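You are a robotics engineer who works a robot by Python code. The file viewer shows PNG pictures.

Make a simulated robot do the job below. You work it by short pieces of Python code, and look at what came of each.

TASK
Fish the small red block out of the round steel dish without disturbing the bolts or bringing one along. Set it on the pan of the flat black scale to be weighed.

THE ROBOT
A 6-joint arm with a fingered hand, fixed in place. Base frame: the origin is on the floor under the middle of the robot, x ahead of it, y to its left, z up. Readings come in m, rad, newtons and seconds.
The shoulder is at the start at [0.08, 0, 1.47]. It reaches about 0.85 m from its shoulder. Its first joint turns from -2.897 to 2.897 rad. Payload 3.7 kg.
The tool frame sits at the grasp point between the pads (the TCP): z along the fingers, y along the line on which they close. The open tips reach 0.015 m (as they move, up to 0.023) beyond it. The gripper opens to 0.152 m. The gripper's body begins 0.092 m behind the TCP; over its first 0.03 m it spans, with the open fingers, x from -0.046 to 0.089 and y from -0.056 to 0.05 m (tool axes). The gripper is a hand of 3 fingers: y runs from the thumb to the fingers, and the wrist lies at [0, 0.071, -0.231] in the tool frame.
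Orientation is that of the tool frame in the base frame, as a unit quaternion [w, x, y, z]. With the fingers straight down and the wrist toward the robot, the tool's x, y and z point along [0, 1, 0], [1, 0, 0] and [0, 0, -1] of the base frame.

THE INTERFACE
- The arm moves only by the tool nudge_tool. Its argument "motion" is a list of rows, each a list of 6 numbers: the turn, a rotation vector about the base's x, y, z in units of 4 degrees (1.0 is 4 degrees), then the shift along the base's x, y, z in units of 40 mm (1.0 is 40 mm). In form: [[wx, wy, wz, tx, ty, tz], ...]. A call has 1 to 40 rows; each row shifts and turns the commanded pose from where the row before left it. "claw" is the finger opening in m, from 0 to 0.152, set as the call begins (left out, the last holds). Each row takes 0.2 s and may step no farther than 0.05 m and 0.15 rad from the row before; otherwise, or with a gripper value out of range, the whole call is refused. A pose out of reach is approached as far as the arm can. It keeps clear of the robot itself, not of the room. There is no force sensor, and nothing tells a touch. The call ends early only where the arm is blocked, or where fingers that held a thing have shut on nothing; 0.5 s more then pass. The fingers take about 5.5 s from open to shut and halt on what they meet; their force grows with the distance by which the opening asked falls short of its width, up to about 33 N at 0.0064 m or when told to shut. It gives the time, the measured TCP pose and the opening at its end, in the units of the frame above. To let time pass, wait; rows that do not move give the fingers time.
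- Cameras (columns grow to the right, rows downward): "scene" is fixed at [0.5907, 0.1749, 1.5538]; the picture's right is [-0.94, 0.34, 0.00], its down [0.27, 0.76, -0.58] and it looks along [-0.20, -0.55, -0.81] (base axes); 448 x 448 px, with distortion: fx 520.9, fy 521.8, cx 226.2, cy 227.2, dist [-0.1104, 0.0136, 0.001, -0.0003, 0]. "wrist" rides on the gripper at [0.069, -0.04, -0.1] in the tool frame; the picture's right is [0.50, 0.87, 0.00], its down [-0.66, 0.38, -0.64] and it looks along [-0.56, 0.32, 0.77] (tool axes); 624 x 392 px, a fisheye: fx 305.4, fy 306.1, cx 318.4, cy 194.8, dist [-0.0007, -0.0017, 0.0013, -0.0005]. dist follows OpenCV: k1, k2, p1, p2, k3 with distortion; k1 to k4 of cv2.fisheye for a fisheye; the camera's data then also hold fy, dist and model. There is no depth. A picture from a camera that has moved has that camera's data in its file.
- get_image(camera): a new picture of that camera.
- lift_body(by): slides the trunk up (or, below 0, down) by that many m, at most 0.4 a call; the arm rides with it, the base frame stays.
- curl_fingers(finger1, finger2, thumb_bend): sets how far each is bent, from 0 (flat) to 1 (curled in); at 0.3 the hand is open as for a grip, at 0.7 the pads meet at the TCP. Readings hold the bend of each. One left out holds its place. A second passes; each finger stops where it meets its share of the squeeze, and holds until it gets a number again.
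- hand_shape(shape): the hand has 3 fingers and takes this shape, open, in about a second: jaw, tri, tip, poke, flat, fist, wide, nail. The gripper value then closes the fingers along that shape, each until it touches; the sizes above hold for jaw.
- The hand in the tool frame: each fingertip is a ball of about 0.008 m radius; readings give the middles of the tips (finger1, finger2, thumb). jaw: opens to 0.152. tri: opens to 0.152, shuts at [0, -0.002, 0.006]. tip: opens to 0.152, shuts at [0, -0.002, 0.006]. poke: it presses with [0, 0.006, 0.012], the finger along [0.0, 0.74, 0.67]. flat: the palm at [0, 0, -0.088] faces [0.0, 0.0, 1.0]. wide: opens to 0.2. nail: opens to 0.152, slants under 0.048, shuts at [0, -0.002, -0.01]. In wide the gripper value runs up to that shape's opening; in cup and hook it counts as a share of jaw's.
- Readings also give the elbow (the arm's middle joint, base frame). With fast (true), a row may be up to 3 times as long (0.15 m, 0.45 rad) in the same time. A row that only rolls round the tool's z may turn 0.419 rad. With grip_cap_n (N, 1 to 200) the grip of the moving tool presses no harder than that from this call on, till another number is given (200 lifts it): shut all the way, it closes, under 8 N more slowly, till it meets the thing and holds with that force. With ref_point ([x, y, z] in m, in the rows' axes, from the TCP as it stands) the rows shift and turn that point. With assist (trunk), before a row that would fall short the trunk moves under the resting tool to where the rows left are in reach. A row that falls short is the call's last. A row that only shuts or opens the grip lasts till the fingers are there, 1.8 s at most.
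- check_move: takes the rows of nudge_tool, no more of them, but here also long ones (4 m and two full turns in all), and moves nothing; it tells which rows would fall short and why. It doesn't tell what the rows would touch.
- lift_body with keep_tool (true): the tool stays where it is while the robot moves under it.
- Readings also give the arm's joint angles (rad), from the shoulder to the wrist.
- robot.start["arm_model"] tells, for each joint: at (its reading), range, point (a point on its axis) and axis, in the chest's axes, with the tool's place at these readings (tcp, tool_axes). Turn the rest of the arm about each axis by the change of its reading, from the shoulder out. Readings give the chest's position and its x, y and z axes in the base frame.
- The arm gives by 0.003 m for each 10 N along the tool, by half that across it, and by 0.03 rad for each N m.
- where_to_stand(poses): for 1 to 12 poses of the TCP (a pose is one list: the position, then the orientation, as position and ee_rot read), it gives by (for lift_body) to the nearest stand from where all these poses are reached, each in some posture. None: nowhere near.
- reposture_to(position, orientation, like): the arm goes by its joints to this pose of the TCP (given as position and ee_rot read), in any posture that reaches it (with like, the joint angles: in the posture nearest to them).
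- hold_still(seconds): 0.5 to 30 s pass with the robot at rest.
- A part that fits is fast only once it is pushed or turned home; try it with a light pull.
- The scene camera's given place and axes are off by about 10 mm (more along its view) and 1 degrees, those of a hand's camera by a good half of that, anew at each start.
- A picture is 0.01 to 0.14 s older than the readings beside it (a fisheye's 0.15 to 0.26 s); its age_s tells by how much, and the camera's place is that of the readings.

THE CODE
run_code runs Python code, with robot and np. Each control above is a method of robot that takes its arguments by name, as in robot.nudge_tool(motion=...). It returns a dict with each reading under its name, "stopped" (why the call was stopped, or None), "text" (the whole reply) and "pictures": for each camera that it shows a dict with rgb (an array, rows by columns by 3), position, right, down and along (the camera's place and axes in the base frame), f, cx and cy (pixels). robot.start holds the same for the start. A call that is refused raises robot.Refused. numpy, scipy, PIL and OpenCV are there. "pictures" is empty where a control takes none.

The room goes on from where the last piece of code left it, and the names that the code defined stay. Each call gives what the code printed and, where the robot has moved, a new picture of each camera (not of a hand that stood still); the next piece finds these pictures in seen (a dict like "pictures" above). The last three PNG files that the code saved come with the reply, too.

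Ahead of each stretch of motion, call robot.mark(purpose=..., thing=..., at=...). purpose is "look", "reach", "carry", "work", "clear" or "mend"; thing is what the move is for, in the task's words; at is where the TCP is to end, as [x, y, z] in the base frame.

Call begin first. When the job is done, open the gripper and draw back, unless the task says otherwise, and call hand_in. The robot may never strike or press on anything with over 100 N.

Request:
begin()

```text
The code runs in /workdir/runs/start0.
clock: 0.0
position: [0.3287, 0.0003, 0.7987]
ee_rot: [-0.001, 0.707, 0.708, 0.001]
gripper_width: 0.1518
shape: jaw
bend: [0.3, 0.3, 0.3]
fingertips: [[0.0736, 0.0424, 0.0066], [-0.0727, 0.0417, 0.0063], [0.0008, -0.0842, 0.0056]]
joint angles: [0.0, 0.131, 0.0, 1.155, 0.0, -1.984, 0.0]
elbow: [0.16, -0.0029, 1.134]
trunk travel left (down, up): [-0.83, 0.01]
chest position: [-0.0001, 0.0005, 1.4691]
chest axes: [[1.0, 0.0, 0.0], [0.0, 1.0, 0.0], [0.0, 0.0, 1.0]]
at 0 s; pictures: scene, wrist
```

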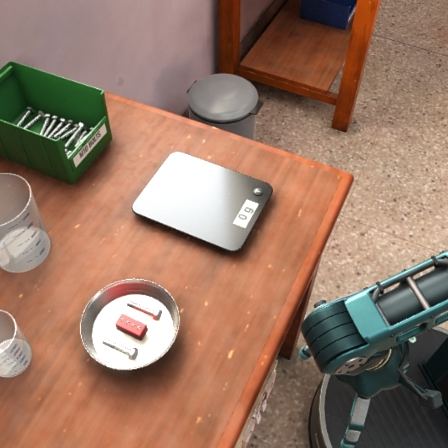

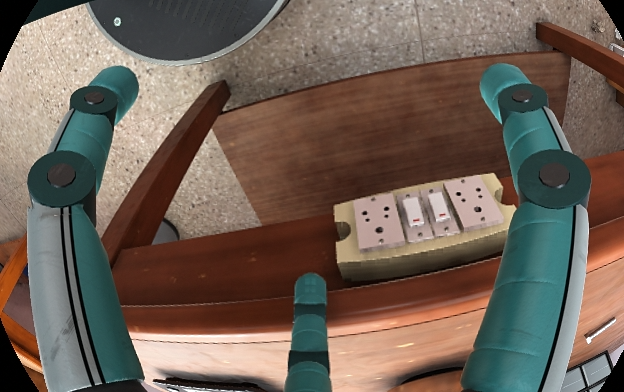

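```python
from PIL import Image
import cv2
s=robot.start
for k,v in s.items():
    if k!='pictures': print(k, v)
for c,p in s['pictures'].items():
    print(c,{k:v for k,v in p.items() if k!='rgb'})
im=s['pictures']['scene']['rgb']
Image.fromarray(im).resize((1344,1344),Image.LANCZOS).save('s.png')
Image.fromarray(im[265:385,70:190]).resize((1080,1080),Image.BICUBIC).save('d.png')
Image.fromarray(s['pictures']['wrist']['rgb']).resize((1248,784),Image.LANCZOS).save('w.png')
```

```text
stopped None
text clock: 0.0
position: [0.3287, 0.0003, 0.7987]
ee_rot: [-0.001, 0.707, 0.708, 0.001]
gripper_width: 0.1518
shape: jaw
bend: [0.3, 0.3, 0.3]
fingertips: [[0.0736, 0.0424, 0.0066], [-0.0727, 0.0417, 0.0063], [0.0008, -0.0842, 0.0056]]
joint angles: [0.0, 0.131, 0.0, 1.155, 0.0, -1.984, 0.0]
elbow: [0.16, -0.0029, 1.134]
trunk travel left (down, up): [-0.83, 0.01]
chest position: [-0.0001, 0.0005, 1.4691]
chest axes: [[1.0, 0.0, 0.0], [0.0, 1.0, 0.0], [0.0, 0.0, 1.0]]
clock 0.0
position [0.3287, 0.0003, 0.7987]
ee_rot [-0.001, 0.707, 0.708, 0.001]
gripper_width 0.1518
shape jaw
bend [0.3, 0.3, 0.3]
fingertips [[0.0736, 0.0424, 0.0066], [-0.0727, 0.0417, 0.0063], [0.0008, -0.0842, 0.0056]]
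joint angles [0.0, 0.131, 0.0, 1.155, 0.0, -1.984, 0.0]
elbow [0.16, -0.0029, 1.134]
trunk travel left (down, up) [-0.83, 0.01]
chest position [-0.0001, 0.0005, 1.4691]
chest axes [[1.0, 0.0, 0.0], [0.0, 1.0, 0.0], [0.0, 0.0, 1.0]]
arm_model {'at': [0.00017, 0.13038, 0.0, 1.15576, 0.00017, -1.98426, 0.00035], 'range': [[-2.86234, 2.86234], [-1.15192, 2.16421], [0.0, 0.0], [0.03491, 2.56563], [-2.86234, 2.86234], [-2.00713, 0.95993], [-3.00197, 3.00197]], 'point': [[0.08, 0.0, 0.0983], [0.08, 0.0, 0.0001], [0.0933, 0.0, -0.1015], [0.1591, 0.0, -0.3338], [0.2296, 0.0, -0.391], [0.4004, 0.0, -0.4409], [0.3554, 0.0, -0.4946]], 'axis': [[0.0, 0.0, -1.0], [-0.0001, -1.0, 0.0], [0.0, 0.0, 0.0], [-0.0001, -1.0, 0.0], [0.9598, -0.0001, -0.2808], [-0.0001, -1.0, -0.0001], [-0.6427, 0.0002, -0.7661]], 'slides': [False, False, False, False, False, False, False], 'tcp': [0.3297, 0.0, -0.6715], 'tool_axes': [[0.0004, 1.0, -0.0001], [1.0, -0.0004, 0.0001], [0.0001, -0.0001, -1.0]]}
scene {'position': array([0.5907, 0.1749, 1.5538]), 'right': array([-0.942 ,  0.3356,  0.    ]), 'down': array([ 0.2723,  0.7644, -0.5844]), 'along': array([-0.1961, -0.5505, -0.8115]), 'f': 520.9, 'cx': 226.2, 'cy': 227.2, 'fy': 521.8, 'dist': array([-0.1104,  0.0136,  0.001 , -0.0003,  0.    ]), 'model': 'radial', 'age_s': 0.036}
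wrist {'position': array([0.2896, 0.0702, 0.8977]), 'right': array([8.656e-01, 5.008e-01, 7.000e-04]), 'down': array([ 0.3828, -0.6627,  0.6436]), 'along': array([ 0.3227, -0.5569, -0.7654]), 'f': 305.4, 'cx': 318.4, 'cy': 194.8, 'fy': 306.1, 'dist': array([-0.0007, -0.0017,  0.0013, -0.0005]), 'model': 'fisheye', 'age_s': 0.224}
at 0 s; pictures: s.png, d.png, w.png
```

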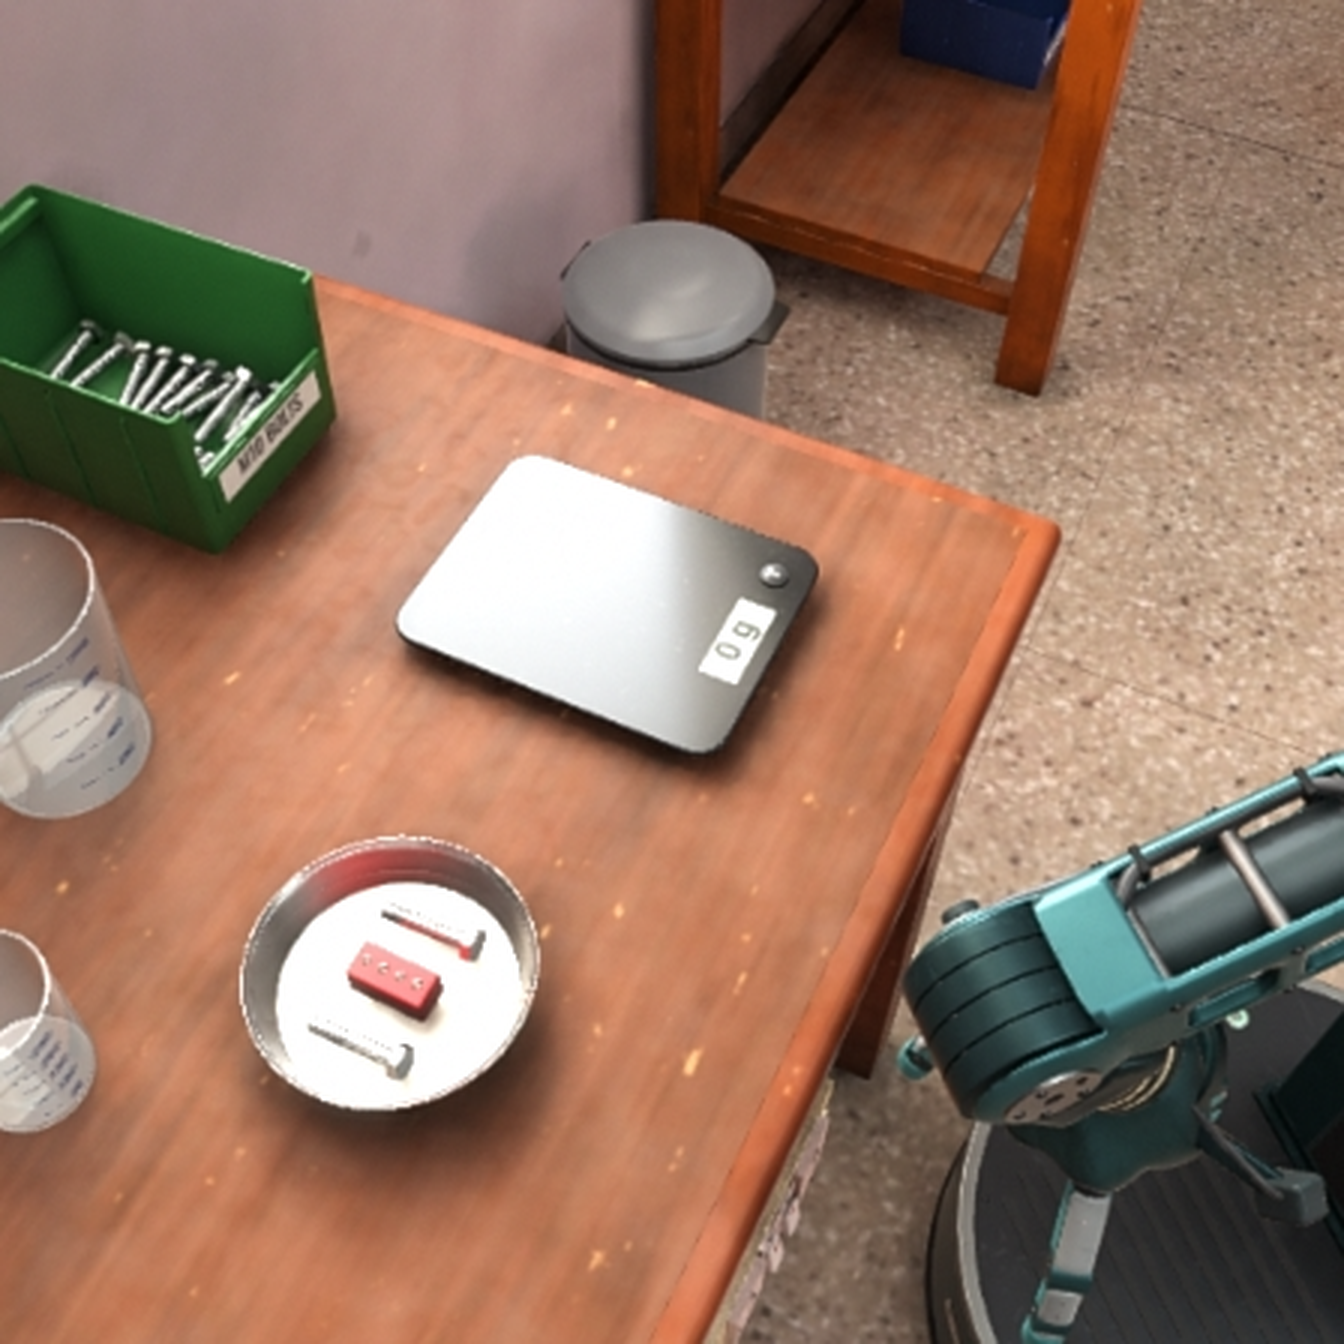

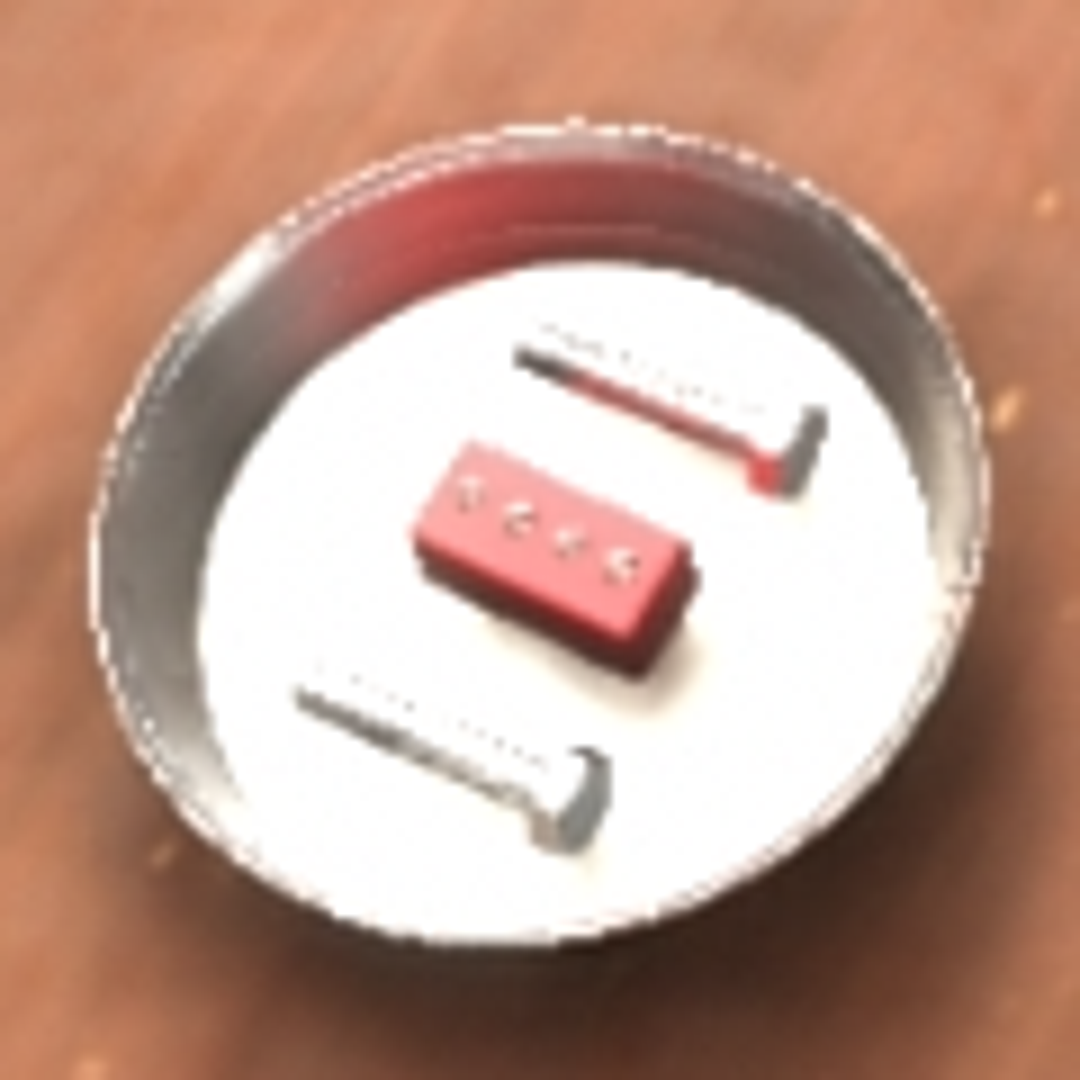

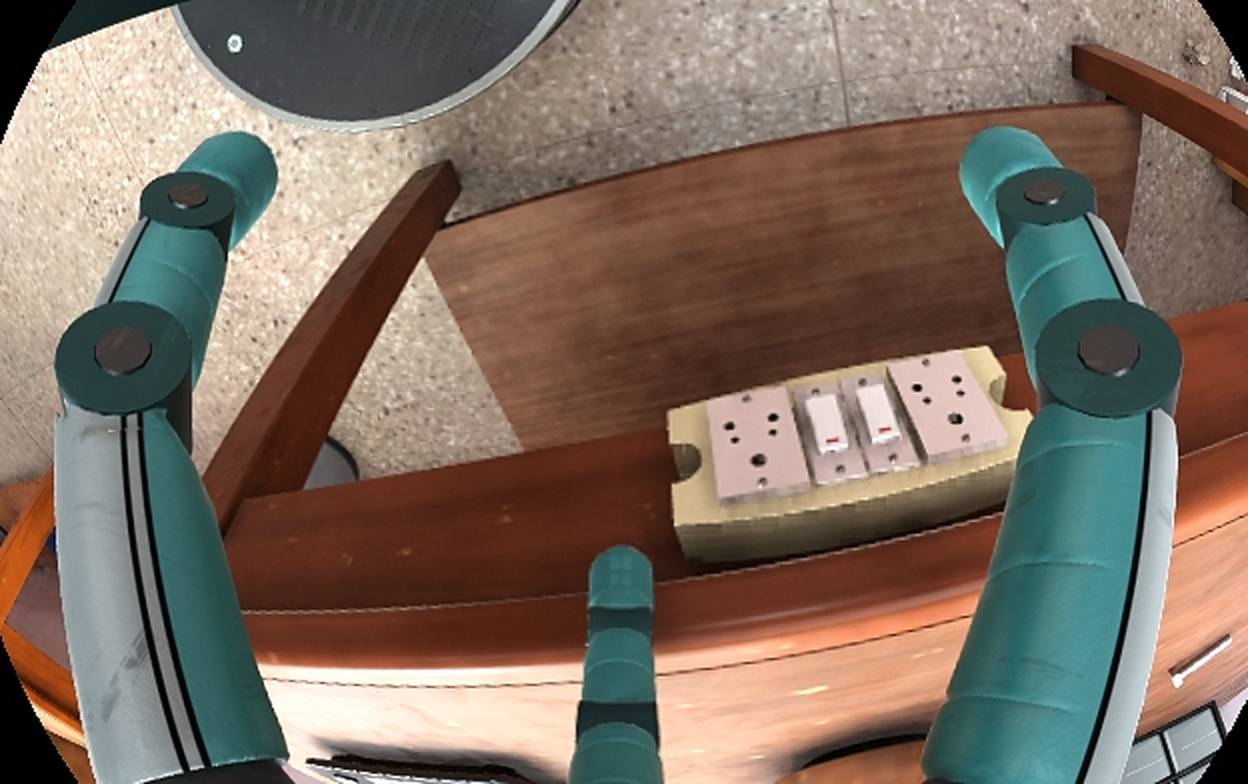

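```python
from scipy.spatial.transform import Rotation as Rot
def K(p): return np.array([[p['f'],0,p['cx']],[0,p['fy'],p['cy']],[0,0,1.]])
def Rc(p): return np.array([p['right'],p['down'],p['along']]).T
def ray(p,uv):
    uv=np.array(uv,float).reshape(-1,1,2)
    if p['model']=='fisheye':
        x=(uv[:,0,0]-p['cx'])/p['f']; y=(uv[:,0,1]-p['cy'])/p['fy']
        td=np.hypot(x,y); th=td.copy(); k=p['dist']
        for i in range(20): th=td/(1+k[0]*th**2+k[1]*th**4+k[2]*th**6+k[3]*th**8)
        d=np.c_[np.sin(th)*x/td,np.sin(th)*y/td,np.cos(th)]
    else:
        n=cv2.undistortPoints(uv,K(p),np.array(p['dist'])).reshape(-1,2)
        d=np.c_[n,np.ones(len(n))]
    d=d@Rc(p).T
    return d/np.linalg.norm(d,axis=1,keepdims=True)
def proj(p,P):
    P=np.array(P,float).reshape(-1,3)
    c=(P-p['position'])@Rc(p)
    if p['model']=='fisheye':
        r=np.hypot(c[:,0],c[:,1]); th=np.arctan2(r,c[:,2]); k=p['dist']
        td=th*(1+k[0]*th**2+k[1]*th**4+k[2]*th**6+k[3]*th**8)
        return np.c_[p['cx']+p['f']*td*c[:,0]/r,p['cy']+p['fy']*td*c[:,1]/r]
    return cv2.projectPoints(c,np.zeros(3),np.zeros(3),K(p),np.array(p['dist']))[0].reshape(-1,2)
def onz(p,uv,z):
    d=ray(p,uv); t=(z-p['position'][2])/d[:,2]
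    return p['position']+d*t[:,None]
def tri(ps,uvs):
    A=np.zeros((3,3));b=np.zeros(3)
    for p,uv in zip(ps,uvs):
        d=ray(p,uv)[0];M=np.eye(3)-np.outer(d,d);A+=M;b+=M@p['position']
    X=np.linalg.solve(A,b)
    return X,[ (proj(p,X)[0]-uv).round(1) for p,uv in zip(ps,uvs)]
np.set_printoptions(precision=4,suppress=True)
S0=s['pictures']['scene'];W0=s['pictures']['wrist']
# top-edge line (inner edge of the rounded lip)
a=ray(S0,[[1027/3,535/3],[657/3,1335/3]]); n1=np.cross(a[0],a[1])
b=ray(W0,[[300/2,681/2],[970/2,622/2]]); n2=np.cross(b[0],b[1])
d=np.cross(n1,n2); d/=np.linalg.norm(d); print(d)
for y in (-0.3,-0.1,0.1):
    print(np.linalg.solve(np.array([n1,n2,[0,1,0]]),[n1@S0['position'],n2@W0['position'],y]))
print('fleck',tri([S0,W0],[np.array([692/3,1062/3]),np.array([808/2,691/2])]))
for z in (0.8,0.83,0.85,0.87):
    print(z,onz(S0,[[131,326],[130,324],[203,200],[353,176]],z))
print(proj(S0,np.array(s['position'])+np.array([[0.0424,0.0736,-0.0066],[0.0417,-0.0727,-0.0063],[-0.0842,0,-0.0056]]))*3)
Image.fromarray(W0['rgb'][270:392,100:624]).resize((524*3,122*3),Image.BICUBIC).rotate(180).save('w.png')
```

```text
[-0.7083 -0.7058 -0.0122]
[ 0.23   -0.3     0.7993]
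[ 0.4307 -0.1     0.8027]
[0.6314 0.1    0.8062]
fleck (array([ 0.4815, -0.1107,  0.8003]), [array([ 0.1, -0.6]), array([ 0.8, -0.6])])
0.8 [[ 0.6146 -0.2062  0.8   ]
 [ 0.6152 -0.21    0.8   ]
 [ 0.4282 -0.4093  0.8   ]
 [ 0.1364 -0.369   0.8   ]]
0.83 [[ 0.6136 -0.191   0.83  ]
 [ 0.6142 -0.1947  0.83  ]
 [ 0.4347 -0.3861  0.83  ]
 [ 0.1545 -0.3474  0.83  ]]
0.85 [[ 0.613  -0.1809  0.85  ]
 [ 0.6136 -0.1845  0.85  ]
 [ 0.439  -0.3706  0.85  ]
 [ 0.1665 -0.3329  0.85  ]]
0.87 [[ 0.6123 -0.1708  0.87  ]
 [ 0.6129 -0.1743  0.87  ]
 [ 0.4433 -0.3551  0.87  ]
 [ 0.1786 -0.3185  0.87  ]]
[[1046.0371 1337.8916]
 [ 920.4967 1063.0627]
 [1202.569  1107.3688]]
at 0 s; pictures: w.png
```

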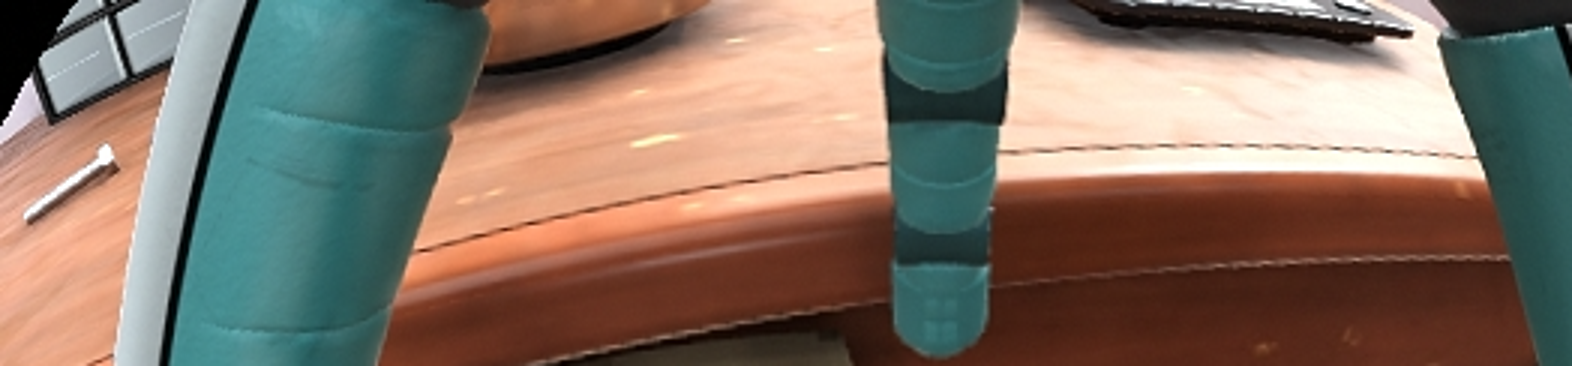

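```python
def dz(u,v): return [70+(u+.5)/9-.5,265+(v+.5)/9-.5]
top=[dz(468,438),dz(692,540),dz(632,645),dz(410,535)]
T=onz(S0,top,0.822);print(T,T.mean(0),[np.linalg.norm(T[i]-T[i-1]).round(4) for i in range(4)])
e=(T[0]-T[1]+T[3]-T[2]);print('axis',np.degrees(np.arctan2(e[1],e[0])))
for h in (0.012,0.016,0.02,0.025):
    q=proj(S0,T[2]-[0,0,h])[0];print(h,(q-[70,265]+.5)*9-.5)
B1=onz(S0,[dz(525,340),dz(805,450)],0.809);B2=onz(S0,[dz(305,680),dz(585,800)],0.809);print(B1,B2)
u=e/np.linalg.norm(e);v=np.array([-u[1],u[0],0])
print((B1-T.mean(0))@np.c_[u,v],(B2-T.mean(0))@np.c_[u,v])
rim=[dz(575,125),dz(985,480),dz(520,943),dz(90,570),dz(250,250),dz(850,200),dz(880,770),dz(210,840)]
def circ(P):
    A=np.c_[2*P[:,:2],np.ones(len(P))];c=np.linalg.lstsq(A,(P[:,:2]**2).sum(1),rcond=None)[0];r=np.sqrt(c[2]+c[0]**2+c[1]**2);return c[:2],r,(np.linalg.norm(P[:,:2]-c[:2],axis=1)-r)
for z in (0.83,0.84,0.85): print(z,circ(onz(S0,rim,z)))
print(circ(onz(S0,[dz(590,262),dz(200,620),dz(300,372),dz(850,372),dz(932,540),dz(222,755)],0.803)))
print('scale',onz(S0,np.array([[520,447],[828,558],[715,762],[388,630],[738,642],[773,575]])/3,0.82))
print('beakers',onz(S0,np.array([[70,750],[30,1075]])/3,0.80), 'bin',onz(S0,np.array([[220,555],[337,415]])/3,0.80))
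```

```text
[[ 0.6226 -0.221   0.822 ]
 [ 0.5908 -0.1896  0.822 ]
 [ 0.6053 -0.1742  0.822 ]
 [ 0.6363 -0.2064  0.822 ]] [ 0.6137 -0.1978  0.822 ] [np.float64(0.0201), np.float64(0.0448), np.float64(0.0212), np.float64(0.0447)]
axis -45.35399220657811
0.012 [641.6786 674.0789]
0.016 [644.8622 683.5776]
0.02 [648.0204 692.9968]
0.025 [651.9326 704.6606]
[[ 0.6091 -0.2436  0.809 ]
 [ 0.5676 -0.2062  0.809 ]] [[ 0.6603 -0.1925  0.809 ]
 [ 0.6201 -0.1557  0.809 ]]
[[ 0.0293 -0.0355]
 [-0.0265 -0.0388]] [[ 0.029   0.0369]
 [-0.0255  0.0341]]
0.83 (array([ 0.6138, -0.1991]), np.float64(0.07614602995447432), array([-0.0006, -0.0007, -0.0001,  0.0004, -0.0006,  0.0014, -0.0001,
        0.0003]))
0.84 (array([ 0.6135, -0.1939]), np.float64(0.07509399859284546), array([-0.0006, -0.0007, -0.0001,  0.0004, -0.0006,  0.0014, -0.0001,
        0.0003]))
0.85 (array([ 0.6131, -0.1887]), np.float64(0.0740419672312248), array([-0.0006, -0.0007, -0.0001,  0.0004, -0.0005,  0.0014, -0.0001,
        0.0003]))
(array([ 0.6145, -0.1985]), np.float64(0.06399030894251288), array([-0.0007, -0.001 ,  0.0015, -0.0008,  0.0009,  0.    ]))
scale [[ 0.4476 -0.5347  0.82  ]
 [ 0.2955 -0.3801  0.82  ]
 [ 0.4128 -0.2641  0.82  ]
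 [ 0.5636 -0.4165  0.82  ]
 [ 0.3707 -0.3382  0.82  ]
 [ 0.3324 -0.3789  0.82  ]]
beakers [[ 0.7609 -0.4098  0.8   ]
 [ 0.8064 -0.2141  0.8   ]] bin [[ 0.6508 -0.5284  0.8   ]
 [ 0.5534 -0.6264  0.8   ]]
at 0 s; pictures: none, as the robot has not moved
```

```python
from scipy.optimize import least_squares
AM=s['arm_model']
def q2R(q): return Rot.from_quat([q[1],q[2],q[3],q[0]])
def R2q(R): x=R.as_quat(); return [x[3],x[0],x[1],x[2]]
def fk(q,h=1.4691):
    p=np.array(AM['tcp']);R=np.array(AM['tool_axes']).T
    for i in range(6,-1,-1):
        a=np.array(AM['axis'][i])
        if np.linalg.norm(a)<.5: continue
        r=Rot.from_rotvec(a*(q[i]-AM['at'][i])).as_matrix();o=np.array(AM['point'][i])
        p=o+r@(p-o);R=r@R
    return p+[0,0,h],Rot.from_matrix(R)
idx=[0,1,3,4,5,6]
def ik(p,R,q0,h=1.4691):
    def f(x):
        q=np.zeros(7);q[idx]=x;pp,RR=fk(q,h)
        return np.r_[pp-p,0.3*(RR*R.inv()).as_rotvec()]
    r=least_squares(f,np.array(q0)[idx]);q=np.zeros(7);q[idx]=r.x
    return q,np.linalg.norm(r.fun)
Rd=Rot.from_matrix(np.array([[0,1,0],[1,0,0],[0,0,-1.]]).T)
def Ryaw(deg,tilt=0): return Rot.from_euler('z',deg,degrees=True)*Rd*Rot.from_euler('x',tilt,degrees=True)
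blk=np.array([0.614,-0.200,0.82]);pan=np.array([0.442,-0.411,0.84])
for yaw in (-45,135):
    R=Ryaw(yaw);y=R.apply([0,1,0])
    poses=[list(blk+0.028*y)+R2q(R),list(pan+0.028*y)+R2q(R),list(blk+0.028*y+[0,0,.1])+R2q(R)]
    print(yaw,robot.where_to_stand(poses=[[float(x) for x in p] for p in poses])['text'])
# finger joints seen in the wrist picture (thumb, side face x=0.01)
R0=q2R(s['ee_rot']);p0=np.array(s['position'])
o=R0.inv().apply(W0['position']-p0);print(o)
for uv in ([123/2,351/2],[188/2,195/2],[238/2,170/2]):
    d=R0.inv().apply(ray(W0,uv)[0])
    print([ (o+d*(x-o[0])/d[0]) for x in (0.009,0.0)])
```

```text
-45 by: None
135 by: None
[ 0.0702 -0.039  -0.0988]
[array([ 0.009 , -0.0783, -0.0518]), array([ 0.    , -0.084 , -0.0449])]
[array([ 0.009 , -0.0917, -0.0162]), array([ 0.    , -0.0994, -0.004 ])]
[array([ 0.009 , -0.0892, -0.0028]), array([ 0.    , -0.0966,  0.0113])]
at 0 s; pictures: scene, wrist
```

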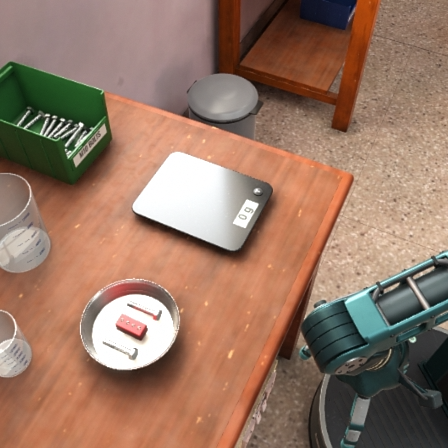

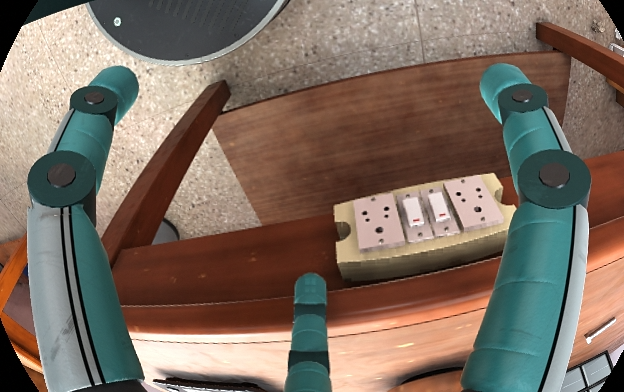

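```python
rng=np.array(AM['range'])
rs=np.random.RandomState(0)
def allik(p,R,h):
    out=[]
    for i in range(30):
        q,e=ik(p,R,rs.uniform(rng[:,0],rng[:,1]),h)
        q=(q+np.pi)%(2*np.pi)-np.pi
        if e<1e-4 and q[3]>0 and abs(q[0])<1.6 and not any(np.abs(q-o).max()<.02 for o in out): out.append(q)
    return [(q.round(2),bool(((q>=rng[:,0])&(q<=rng[:,1])).all())) for q in out]
for h in (1.469,1.40,1.35,1.3):
    print('h',h)
    for name,c,yaw in (('blk',blk,135),('pan',pan,135),('pan',pan,100)):
        R=Ryaw(yaw);y=R.apply([0,1,0])
        print(name,yaw,allik(c+0.028*y,R,h))
R=Ryaw(135);y=R.apply([0,1,0])
for dz_ in (0,0.08):
    print(robot.where_to_stand(poses=[[float(x) for x in list(blk+0.028*y+[0,0,dz_])+R2q(R)]])['text'])
```

```text
h 1.469
blk 135 []
pan 135 [(array([ 0.86,  0.61,  0.  ,  0.53, -3.03,  0.45, -0.16]), False), (array([ 0.86,  0.61,  0.  ,  0.53,  0.11, -0.45,  2.98]), True)]
pan 100 []
h 1.4
blk 135 [(array([0.27, 0.67, 0.  , 0.63, 2.65, 0.73, 0.78]), True), (array([ 0.27,  0.67,  0.  ,  0.63, -0.49, -0.73, -2.36]), True)]
pan 135 [(array([ 0.86,  0.48,  0.  ,  1.06, -3.08,  0.85, -0.1 ]), False), (array([ 0.86,  0.48,  0.  ,  1.06,  0.07, -0.85,  3.04]), False)]
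pan 100 [(array([ 0.74,  0.55,  0.  ,  0.94, -0.5 , -0.96, -2.3 ]), True), (array([0.74, 0.55, 0.  , 0.94, 2.64, 0.96, 0.84]), False)]
h 1.35
blk 135 [(array([0.27, 0.6 , 0.  , 0.97, 2.75, 0.97, 0.64]), False), (array([ 0.27,  0.6 ,  0.  ,  0.97, -0.39, -0.97, -2.51]), True)]
pan 135 [(array([ 0.86,  0.47,  0.  ,  1.27, -3.08,  1.04, -0.09]), False), (array([ 0.86,  0.47,  0.  ,  1.27,  0.06, -1.04,  3.05]), False)]
pan 100 [(array([ 0.74,  0.53,  0.  ,  1.17, -0.45, -1.15, -2.41]), True), (array([0.74, 0.53, 0.  , 1.17, 2.7 , 1.15, 0.73]), False)]
h 1.3
blk 135 [(array([0.27, 0.59, 0.  , 1.17, 2.79, 1.15, 0.55]), False), (array([ 0.27,  0.59,  0.  ,  1.17, -0.35, -1.15, -2.59]), True)]
pan 135 [(array([ 0.86,  0.49,  0.  ,  1.43,  0.05, -1.22,  3.06]), False), (array([ 0.86,  0.49,  0.  ,  1.43, -3.09,  1.22, -0.08]), False)]
pan 100 [(array([ 0.74,  0.54,  0.  ,  1.33, -0.42, -1.31, -2.49]), True), (array([0.74, 0.54, 0.  , 1.33, 2.72, 1.31, 0.65]), False)]
by: -0.4
by: -0.3
at 0 s; pictures: scene, wrist
```

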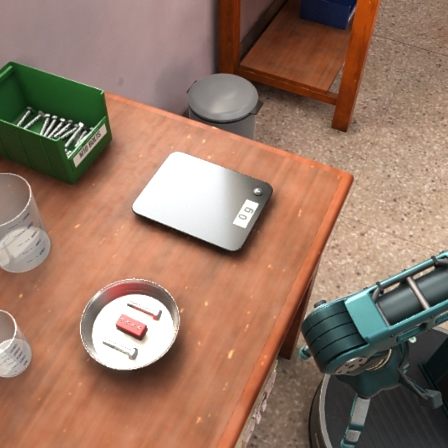

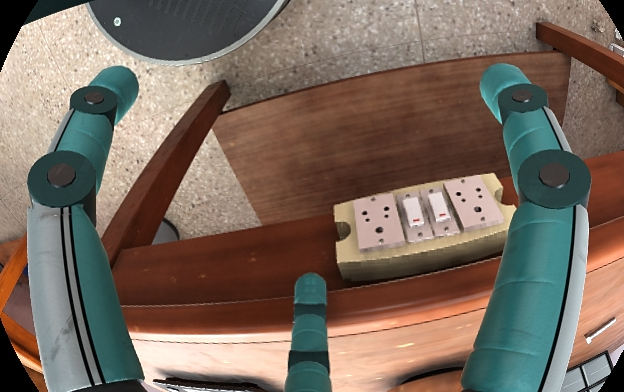

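```python
def rows_from(poses):
    rows=[]
    for (pa,Ra),(pb,Rb) in zip(poses[:-1],poses[1:]):
        rows.append([float(x) for x in np.r_[np.degrees((Rb*Ra.inv()).as_rotvec())/4,(pb-pa)/0.04]])
    return rows
def ease(t,a=0.25):
    t=np.clip(t,0,1);v=1/(1-a)
    return np.where(t<a,v*t*t/(2*a),np.where(t>1-a,1-v*(1-t)**2/(2*a),v*(t-a/2)))
def sim(poses,q,h):
    for p,R in poses:
        q,e=ik(p,R,q,h)
        tips=p+R.apply(np.array(s['fingertips']))
        print(p,q.round(2),round(e,4),bool(((q>=rng[:,0])&(q<=rng[:,1])).all()),'edge',round((tips@[.707,-.707,0]).max()+.012-.355,3),'low',round(tips[:,2].min()-.017,3))
Rg=Ryaw(135,6);yh=Ryaw(135).apply([0,1,0])
pA=np.r_[(blk+0.028*yh)[:2],1.0]
N=22;poses=[]
for i in range(N+1):
    t=float(ease(i/N,0.2))
    c1=p0+[0.02,-0.01,0.11];c2=pA+[-0.14,0.10,0.0]
    p=(1-t)**3*p0+3*t*(1-t)**2*c1+3*t*t*(1-t)*c2+t**3*pA
    poses.append((p,Ryaw(135*t,6*t*t)))
sim(poses,s['joint angles'],1.4691)
rowsA=rows_from(poses)
print(np.linalg.norm(np.array(rowsA)[:,:3],axis=1).max()*4,np.linalg.norm(np.array(rowsA)[:,3:],axis=1).max()*40)
print(robot.check_move(motion=rowsA)['text'])
```

```text
[0.3287 0.0003 0.7987] [-0.    0.13  0.    1.17  0.   -1.99  0.  ] 0.0 True edge -0.03 low 0.775
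[0.3291 0.0001 0.8008] [-0.    0.12  0.    1.18 -0.01 -2.   -0.01] 0.0 True edge -0.029 low 0.777
[ 0.3304 -0.0006  0.8072] [-0.01  0.12  0.    1.21 -0.04 -2.03 -0.05] 0.0 False edge -0.027 low 0.784
[ 0.333  -0.0021  0.8177] [-0.02  0.11  0.    1.26 -0.08 -2.07 -0.13] 0.0 False edge -0.023 low 0.794
[ 0.3376 -0.0047  0.8321] [-0.04  0.11  0.    1.32 -0.15 -2.11 -0.24] 0.0 False edge -0.017 low 0.808
[ 0.3445 -0.0089  0.8495] [-0.05  0.11  0.    1.39 -0.25 -2.16 -0.39] 0.0 False edge -0.01 low 0.826
[ 0.3531 -0.0143  0.8666] [-0.06  0.12  0.    1.44 -0.35 -2.18 -0.56] 0.0 False edge -0.002 low 0.843
[ 0.3631 -0.0208  0.8831] [-0.07  0.13  0.    1.49 -0.45 -2.19 -0.73] 0.0 False edge 0.006 low 0.859
[ 0.3745 -0.0282  0.8988] [-0.07  0.14  0.    1.53 -0.54 -2.18 -0.91] 0.0 False edge 0.015 low 0.875
[ 0.3872 -0.0366  0.9136] [-0.06  0.16  0.    1.56 -0.62 -2.14 -1.08] 0.0 False edge 0.024 low 0.889
[ 0.4012 -0.0459  0.9276] [-0.05  0.18  0.    1.59 -0.69 -2.1  -1.25] 0.0 False edge 0.033 low 0.903
[ 0.4165 -0.0562  0.9406] [-0.04  0.2   0.    1.6  -0.74 -2.03 -1.4 ] 0.0 False edge 0.042 low 0.916
[ 0.4328 -0.0673  0.9525] [-0.02  0.23  0.    1.61 -0.76 -1.96 -1.55] 0.0 True edge 0.053 low 0.928
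[ 0.4503 -0.0793  0.9633] [ 0.    0.25  0.    1.61 -0.77 -1.87 -1.69] 0.0 True edge 0.083 low 0.938
[ 0.4689 -0.0921  0.9729] [ 0.03  0.28  0.    1.61 -0.77 -1.78 -1.82] 0.0 True edge 0.113 low 0.947
[ 0.4884 -0.1056  0.9811] [ 0.06  0.31  0.    1.59 -0.74 -1.68 -1.94] 0.0 True edge 0.144 low 0.955
[ 0.5089 -0.1199  0.988 ] [ 0.09  0.35  0.    1.56 -0.7  -1.57 -2.07] 0.0 True edge 0.175 low 0.962
[ 0.5302 -0.1348  0.9934] [ 0.13  0.38  0.    1.52 -0.65 -1.47 -2.19] 0.0 True edge 0.205 low 0.967
[ 0.552  -0.1502  0.9972] [ 0.17  0.42  0.    1.46 -0.58 -1.35 -2.31] 0.0 True edge 0.235 low 0.97
[ 0.5702 -0.1631  0.9991] [ 0.2   0.46  0.    1.41 -0.51 -1.26 -2.42] 0.0 True edge 0.259 low 0.972
[ 0.5834 -0.1725  0.9998] [ 0.23  0.49  0.    1.35 -0.46 -1.19 -2.5 ] 0.0 True edge 0.276 low 0.972
[ 0.5915 -0.1783  1.    ] [ 0.24  0.51  0.    1.32 -0.43 -1.15 -2.55] 0.0 True edge 0.286 low 0.972
[ 0.5942 -0.1802  1.    ] [ 0.25  0.52  0.    1.31 -0.42 -1.13 -2.56] 0.0 True edge 0.289 low 0.972
7.690403452512517 26.90292230050375
would fall short: row 3, 4, 5, 6, 7, 8, 9, 10, 11 (row 3: joint 5 at its end (1 is at the shoulder); short by 0.013 m and 0.07 rad; another posture of the arm reaches the last pose; with assist the robot looks for a place from which the rows are in reach)
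fingertips at the last pose, as now bent (base frame): [[0.515, -0.203, 0.989], [0.618, -0.1, 0.989], [0.655, -0.24, 1.002]]
at 0 s; pictures: scene, wrist
```

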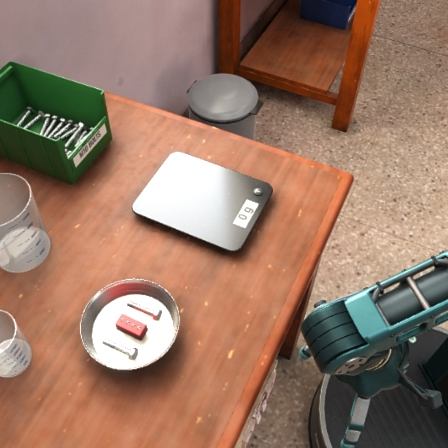

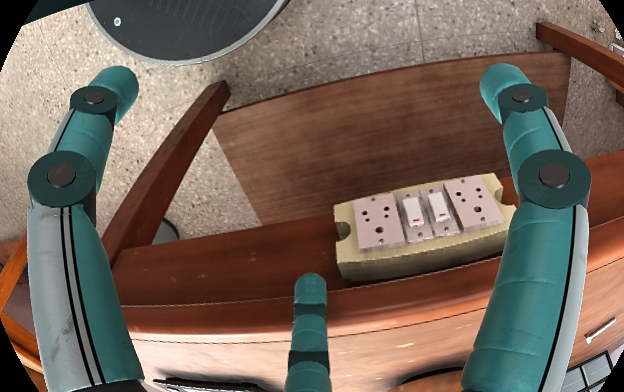

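```python
pA=np.r_[(blk+0.028*yh)[:2],0.96]
N=22;poses=[]
for i in range(N+1):
    t=float(ease(i/N,0.2))
    c1=p0+[0.0,0.01,0.10];c2=pA+[-0.14,0.10,0.0]
    p=(1-t)**3*p0+3*t*(1-t)**2*c1+3*t*t*(1-t)*c2+t**3*pA
    lean=15*t*(1-t)**2*27/4
    poses.append((p,Rot.from_euler('y',-lean,degrees=True)*Ryaw(135*t,6*t*t)))
sim(poses,s['joint angles'],1.4691)
rowsA=rows_from(poses)
print(np.linalg.norm(np.array(rowsA)[:,:3],axis=1).max()*4,np.linalg.norm(np.array(rowsA)[:,3:],axis=1).max()*40)
print(robot.check_move(motion=rowsA)['text'])
```

```text
[0.3287 0.0003 0.7987] [-0.    0.13  0.    1.17  0.   -1.99  0.  ] 0.0 True edge -0.03 low 0.775
[0.3287 0.0005 0.8006] [-0.    0.11  0.    1.19 -0.01 -1.99 -0.01] 0.0 True edge -0.03 low 0.777
[0.3289 0.0009 0.8064] [-0.02  0.08  0.    1.27 -0.03 -2.   -0.05] 0.0 True edge -0.029 low 0.78
[0.3299 0.001  0.8157] [-0.04  0.03  0.    1.37 -0.07 -2.01 -0.11] 0.0 False edge -0.027 low 0.786
[0.3326 0.0003 0.8284] [-0.06 -0.01  0.    1.48 -0.14 -2.01 -0.19] 0.0 False edge -0.024 low 0.794
[ 0.3378 -0.0022  0.8434] [-0.09 -0.05  0.    1.59 -0.22 -2.01 -0.31] 0.0 False edge -0.019 low 0.806
[ 0.3451 -0.0064  0.8578] [-0.1  -0.07  0.    1.66 -0.31 -2.   -0.43] 0.0 True edge -0.014 low 0.819
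[ 0.3545 -0.0121  0.8714] [-0.11 -0.07  0.    1.71 -0.39 -1.99 -0.57] 0.0 True edge -0.007 low 0.833
[ 0.3656 -0.0193  0.8841] [-0.12 -0.06  0.    1.74 -0.48 -1.98 -0.72] 0.0 True edge 0.001 low 0.847
[ 0.3785 -0.0279  0.896 ] [-0.11 -0.04  0.    1.75 -0.56 -1.95 -0.88] 0.0 True edge 0.011 low 0.862
[ 0.393  -0.0377  0.9069] [-0.09 -0.01  0.    1.75 -0.63 -1.91 -1.04] 0.0 True edge 0.021 low 0.872
[ 0.409  -0.0487  0.9168] [-0.07  0.03  0.    1.74 -0.68 -1.85 -1.2 ] 0.0 True edge 0.032 low 0.881
[ 0.4263 -0.0608  0.9258] [-0.05  0.07  0.    1.72 -0.72 -1.79 -1.36] 0.0 True edge 0.044 low 0.889
[ 0.4448 -0.0738  0.9339] [-0.02  0.12  0.    1.68 -0.74 -1.72 -1.51] 0.0 True edge 0.075 low 0.898
[ 0.4645 -0.0877  0.9408] [ 0.02  0.17  0.    1.64 -0.74 -1.63 -1.66] 0.0 True edge 0.107 low 0.906
[ 0.4851 -0.1023  0.9468] [ 0.05  0.22  0.    1.58 -0.73 -1.54 -1.81] 0.0 True edge 0.139 low 0.913
[ 0.5067 -0.1177  0.9517] [ 0.09  0.28  0.    1.52 -0.7  -1.44 -1.95] 0.0 True edge 0.172 low 0.92
[ 0.5289 -0.1336  0.9554] [ 0.13  0.34  0.    1.44 -0.66 -1.34 -2.09] 0.0 True edge 0.204 low 0.926
[ 0.5514 -0.1496  0.9581] [ 0.17  0.4   0.    1.36 -0.6  -1.23 -2.23] 0.0 True edge 0.234 low 0.929
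[ 0.57   -0.1629  0.9594] [ 0.2   0.44  0.    1.28 -0.54 -1.13 -2.34] 0.0 True edge 0.259 low 0.931
[ 0.5834 -0.1725  0.9599] [ 0.23  0.48  0.    1.22 -0.49 -1.06 -2.42] 0.0 True edge 0.276 low 0.932
[ 0.5915 -0.1783  0.96  ] [ 0.24  0.5   0.    1.18 -0.46 -1.02 -2.48] 0.0 True edge 0.286 low 0.932
[ 0.5942 -0.1802  0.96  ] [ 0.25  0.51  0.    1.17 -0.45 -1.   -2.49] 0.0 True edge 0.289 low 0.932
8.068023481219301 27.73812504899371
every row is in reach
fingertips at the last pose, as now bent (base frame): [[0.515, -0.203, 0.949], [0.618, -0.1, 0.949], [0.655, -0.24, 0.962]]
at 0 s; pictures: scene, wrist
```

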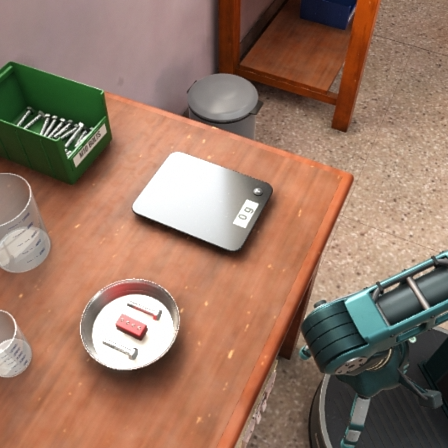

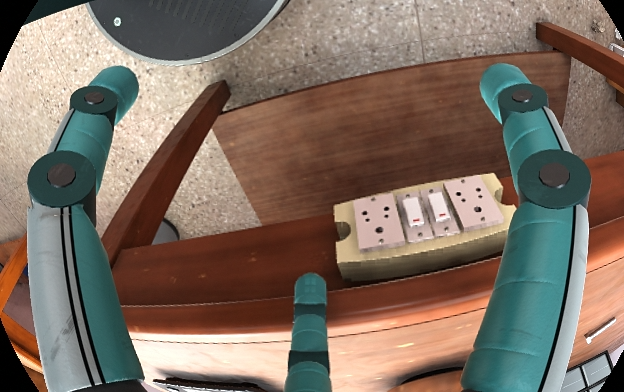

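```python
poses=[]
for i in range(N+1):
    t=float(ease(i/N,0.2))
    c1=p0+[0.0,0.01,0.10];c2=pA+[-0.14,0.10,0.0]
    p=(1-t)**3*p0+3*t*(1-t)**2*c1+3*t*t*(1-t)*c2+t**3*pA
    lean=17*t*(1-t)**2*27/4
    poses.append((p,Rot.from_euler('y',-lean,degrees=True)*Ryaw(135*t,6*t*t)))
rowsA=rows_from(poses)
c=robot.check_move(motion=rowsA)['text'];print(c)
if c.startswith('every row'):
    robot.mark(purpose='reach',thing='small red block',at=[0.594,-0.180,0.822])
    r=robot.nudge_tool(motion=rowsA,claw=0.12);print(r['text'])
```

```text
every row is in reach
fingertips at the last pose, as now bent (base frame): [[0.515, -0.203, 0.949], [0.618, -0.1, 0.949], [0.655, -0.24, 0.962]]
clock: 4.9
position: [0.5944, -0.1811, 0.9595]
ee_rot: [0.022, -0.382, 0.922, -0.05]
gripper_width: 0.1169
shape: jaw
bend: [0.39, 0.39, 0.4]
fingertips: [[0.059, 0.0339, 0.0061], [-0.0587, 0.0339, 0.0061], [-0.0008, -0.0684, 0.0058]]
joint angles: [0.251, 0.511, 0.0, 1.159, -0.452, -0.988, -2.491]
elbow: [0.2715, -0.0489, 1.1912]
joints allow a turn about the tool's z of: [1.222, -0.349]
trunk travel left (down, up): [-0.83, 0.01]
chest position: [-0.0002, 0.0005, 1.4691]
chest axes: [[1.0, 0.0, 0.0001], [0.0, 1.0, 0.0], [-0.0001, 0.0, 1.0]]
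at 5 s; pictures: scene, wrist
```

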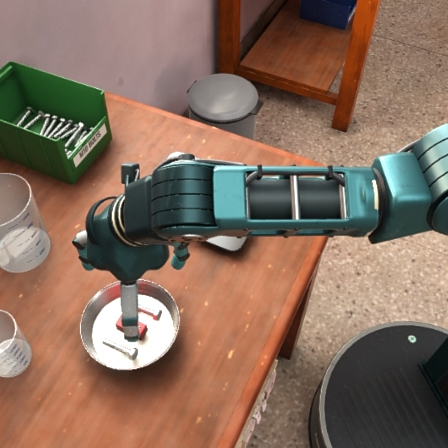

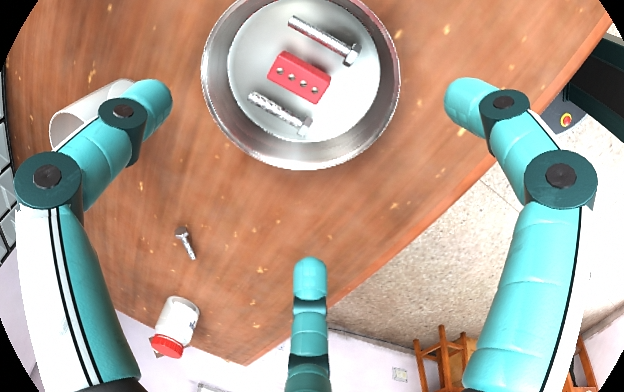

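```python
W1=seen['wrist'];S1=seen['scene'];r1=r
def crop(p,x0,y0,w,h,k,name):
    Image.fromarray(p['rgb'][y0:y0+h,x0:x0+w]).resize((w*k,h*k),Image.BICUBIC).save(name)
    return lambda u,v: np.array([x0+(u+.5)/k-.5,y0+(v+.5)/k-.5])
z1=crop(W1,230,5,140,140,8,'w.png')
zs=crop(S1,60,150,200,220,5,'s.png')
print({k:v for k,v in W1.items() if k!='rgb'})
```

```text
{'position': array([ 0.5657, -0.2493,  1.063 ]), 'right': array([-0.9622,  0.2551, -0.0952]), 'down': array([0.1487, 0.7852, 0.6011]), 'along': array([ 0.2281,  0.5642, -0.7935]), 'f': 305.4, 'cx': 318.4, 'cy': 194.8, 'fy': 306.1, 'dist': array([-0.0007, -0.0017,  0.0013, -0.0005]), 'model': 'fisheye', 'age_s': 0.241}
at 5 s; pictures: w.png, s.png
```

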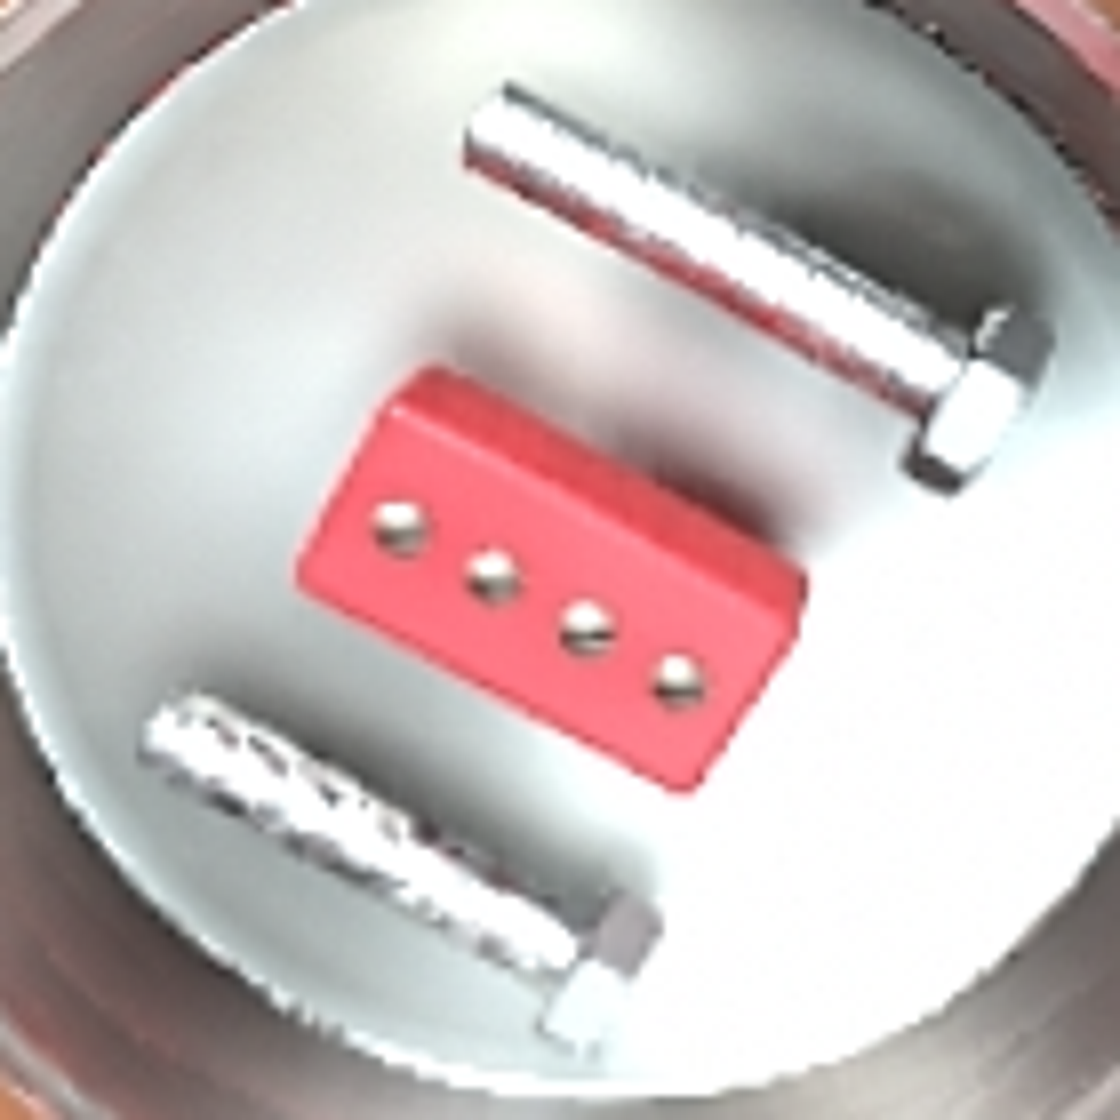

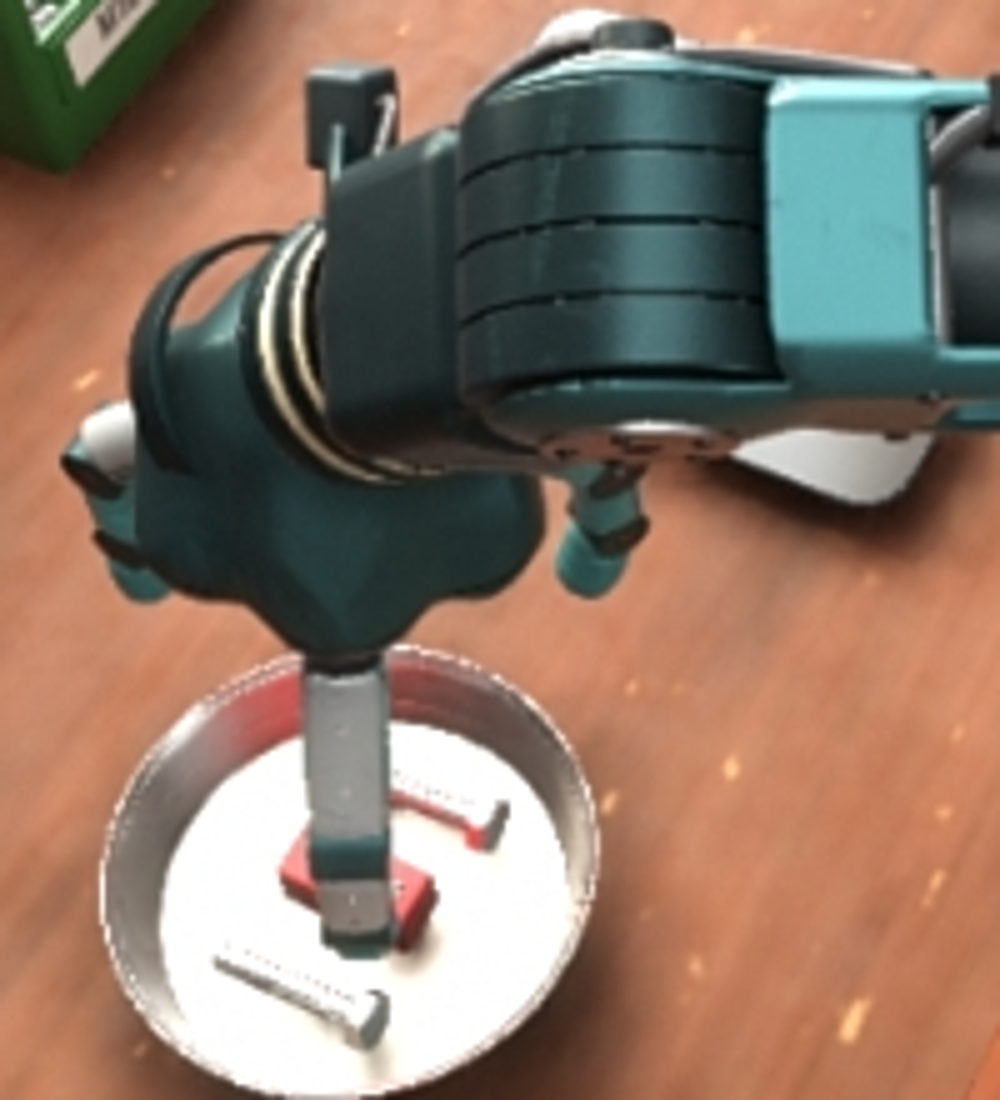

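```python
scrW1=[z1(401,528),z1(493,577),z1(586,628),z1(679,681)]
scrS=[np.array(dz(470,493)),np.array(dz(519,517)),np.array(dz(569,541)),np.array(dz(619,565))]
for a,b in zip(scrW1,scrS): print(tri([W1,S0],[a,b]))
def tipsW(r): return np.array(r['position'])+q2R(r['ee_rot']).apply(np.array(r['fingertips']))
def overlay(p,pts,rad,name,k=2):
    im=np.array(Image.fromarray(p['rgb']).resize((p['rgb'].shape[1]*k,p['rgb'].shape[0]*k),Image.BICUBIC))
    for P in pts:
        d=P-p['position'];d/=np.linalg.norm(d);a=np.cross(d,[1,0,0.1]);a/=np.linalg.norm(a);b=np.cross(d,a)
        C=np.array([P+rad*(np.cos(t)*a+np.sin(t)*b) for t in np.linspace(0,2*np.pi,40)])
        cv2.polylines(im,[((proj(p,C)+.5)*k-.5).round().astype(np.int32)],True,(255,255,0),1)
    Image.fromarray(im).save(name)
overlay(W1,tipsW(r1),0.008,'w.png');overlay(S1,tipsW(r1),0.008,'s.png',3)
```

```text
(array([ 0.6273, -0.2063,  0.8329]), [array([ 4.3, -0. ]), array([-2.2, -0.2])])
(array([ 0.6204, -0.1992,  0.8325]), [array([ 4.1, -0.1]), array([-2.1, -0.1])])
(array([ 0.6133, -0.192 ,  0.8323]), [array([ 3.8, -0.1]), array([-1.9,  0. ])])
(array([ 0.6061, -0.1847,  0.8324]), [array([ 3.4, -0.2]), array([-1.8,  0.1])])
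at 5 s; pictures: w.png, s.png
```

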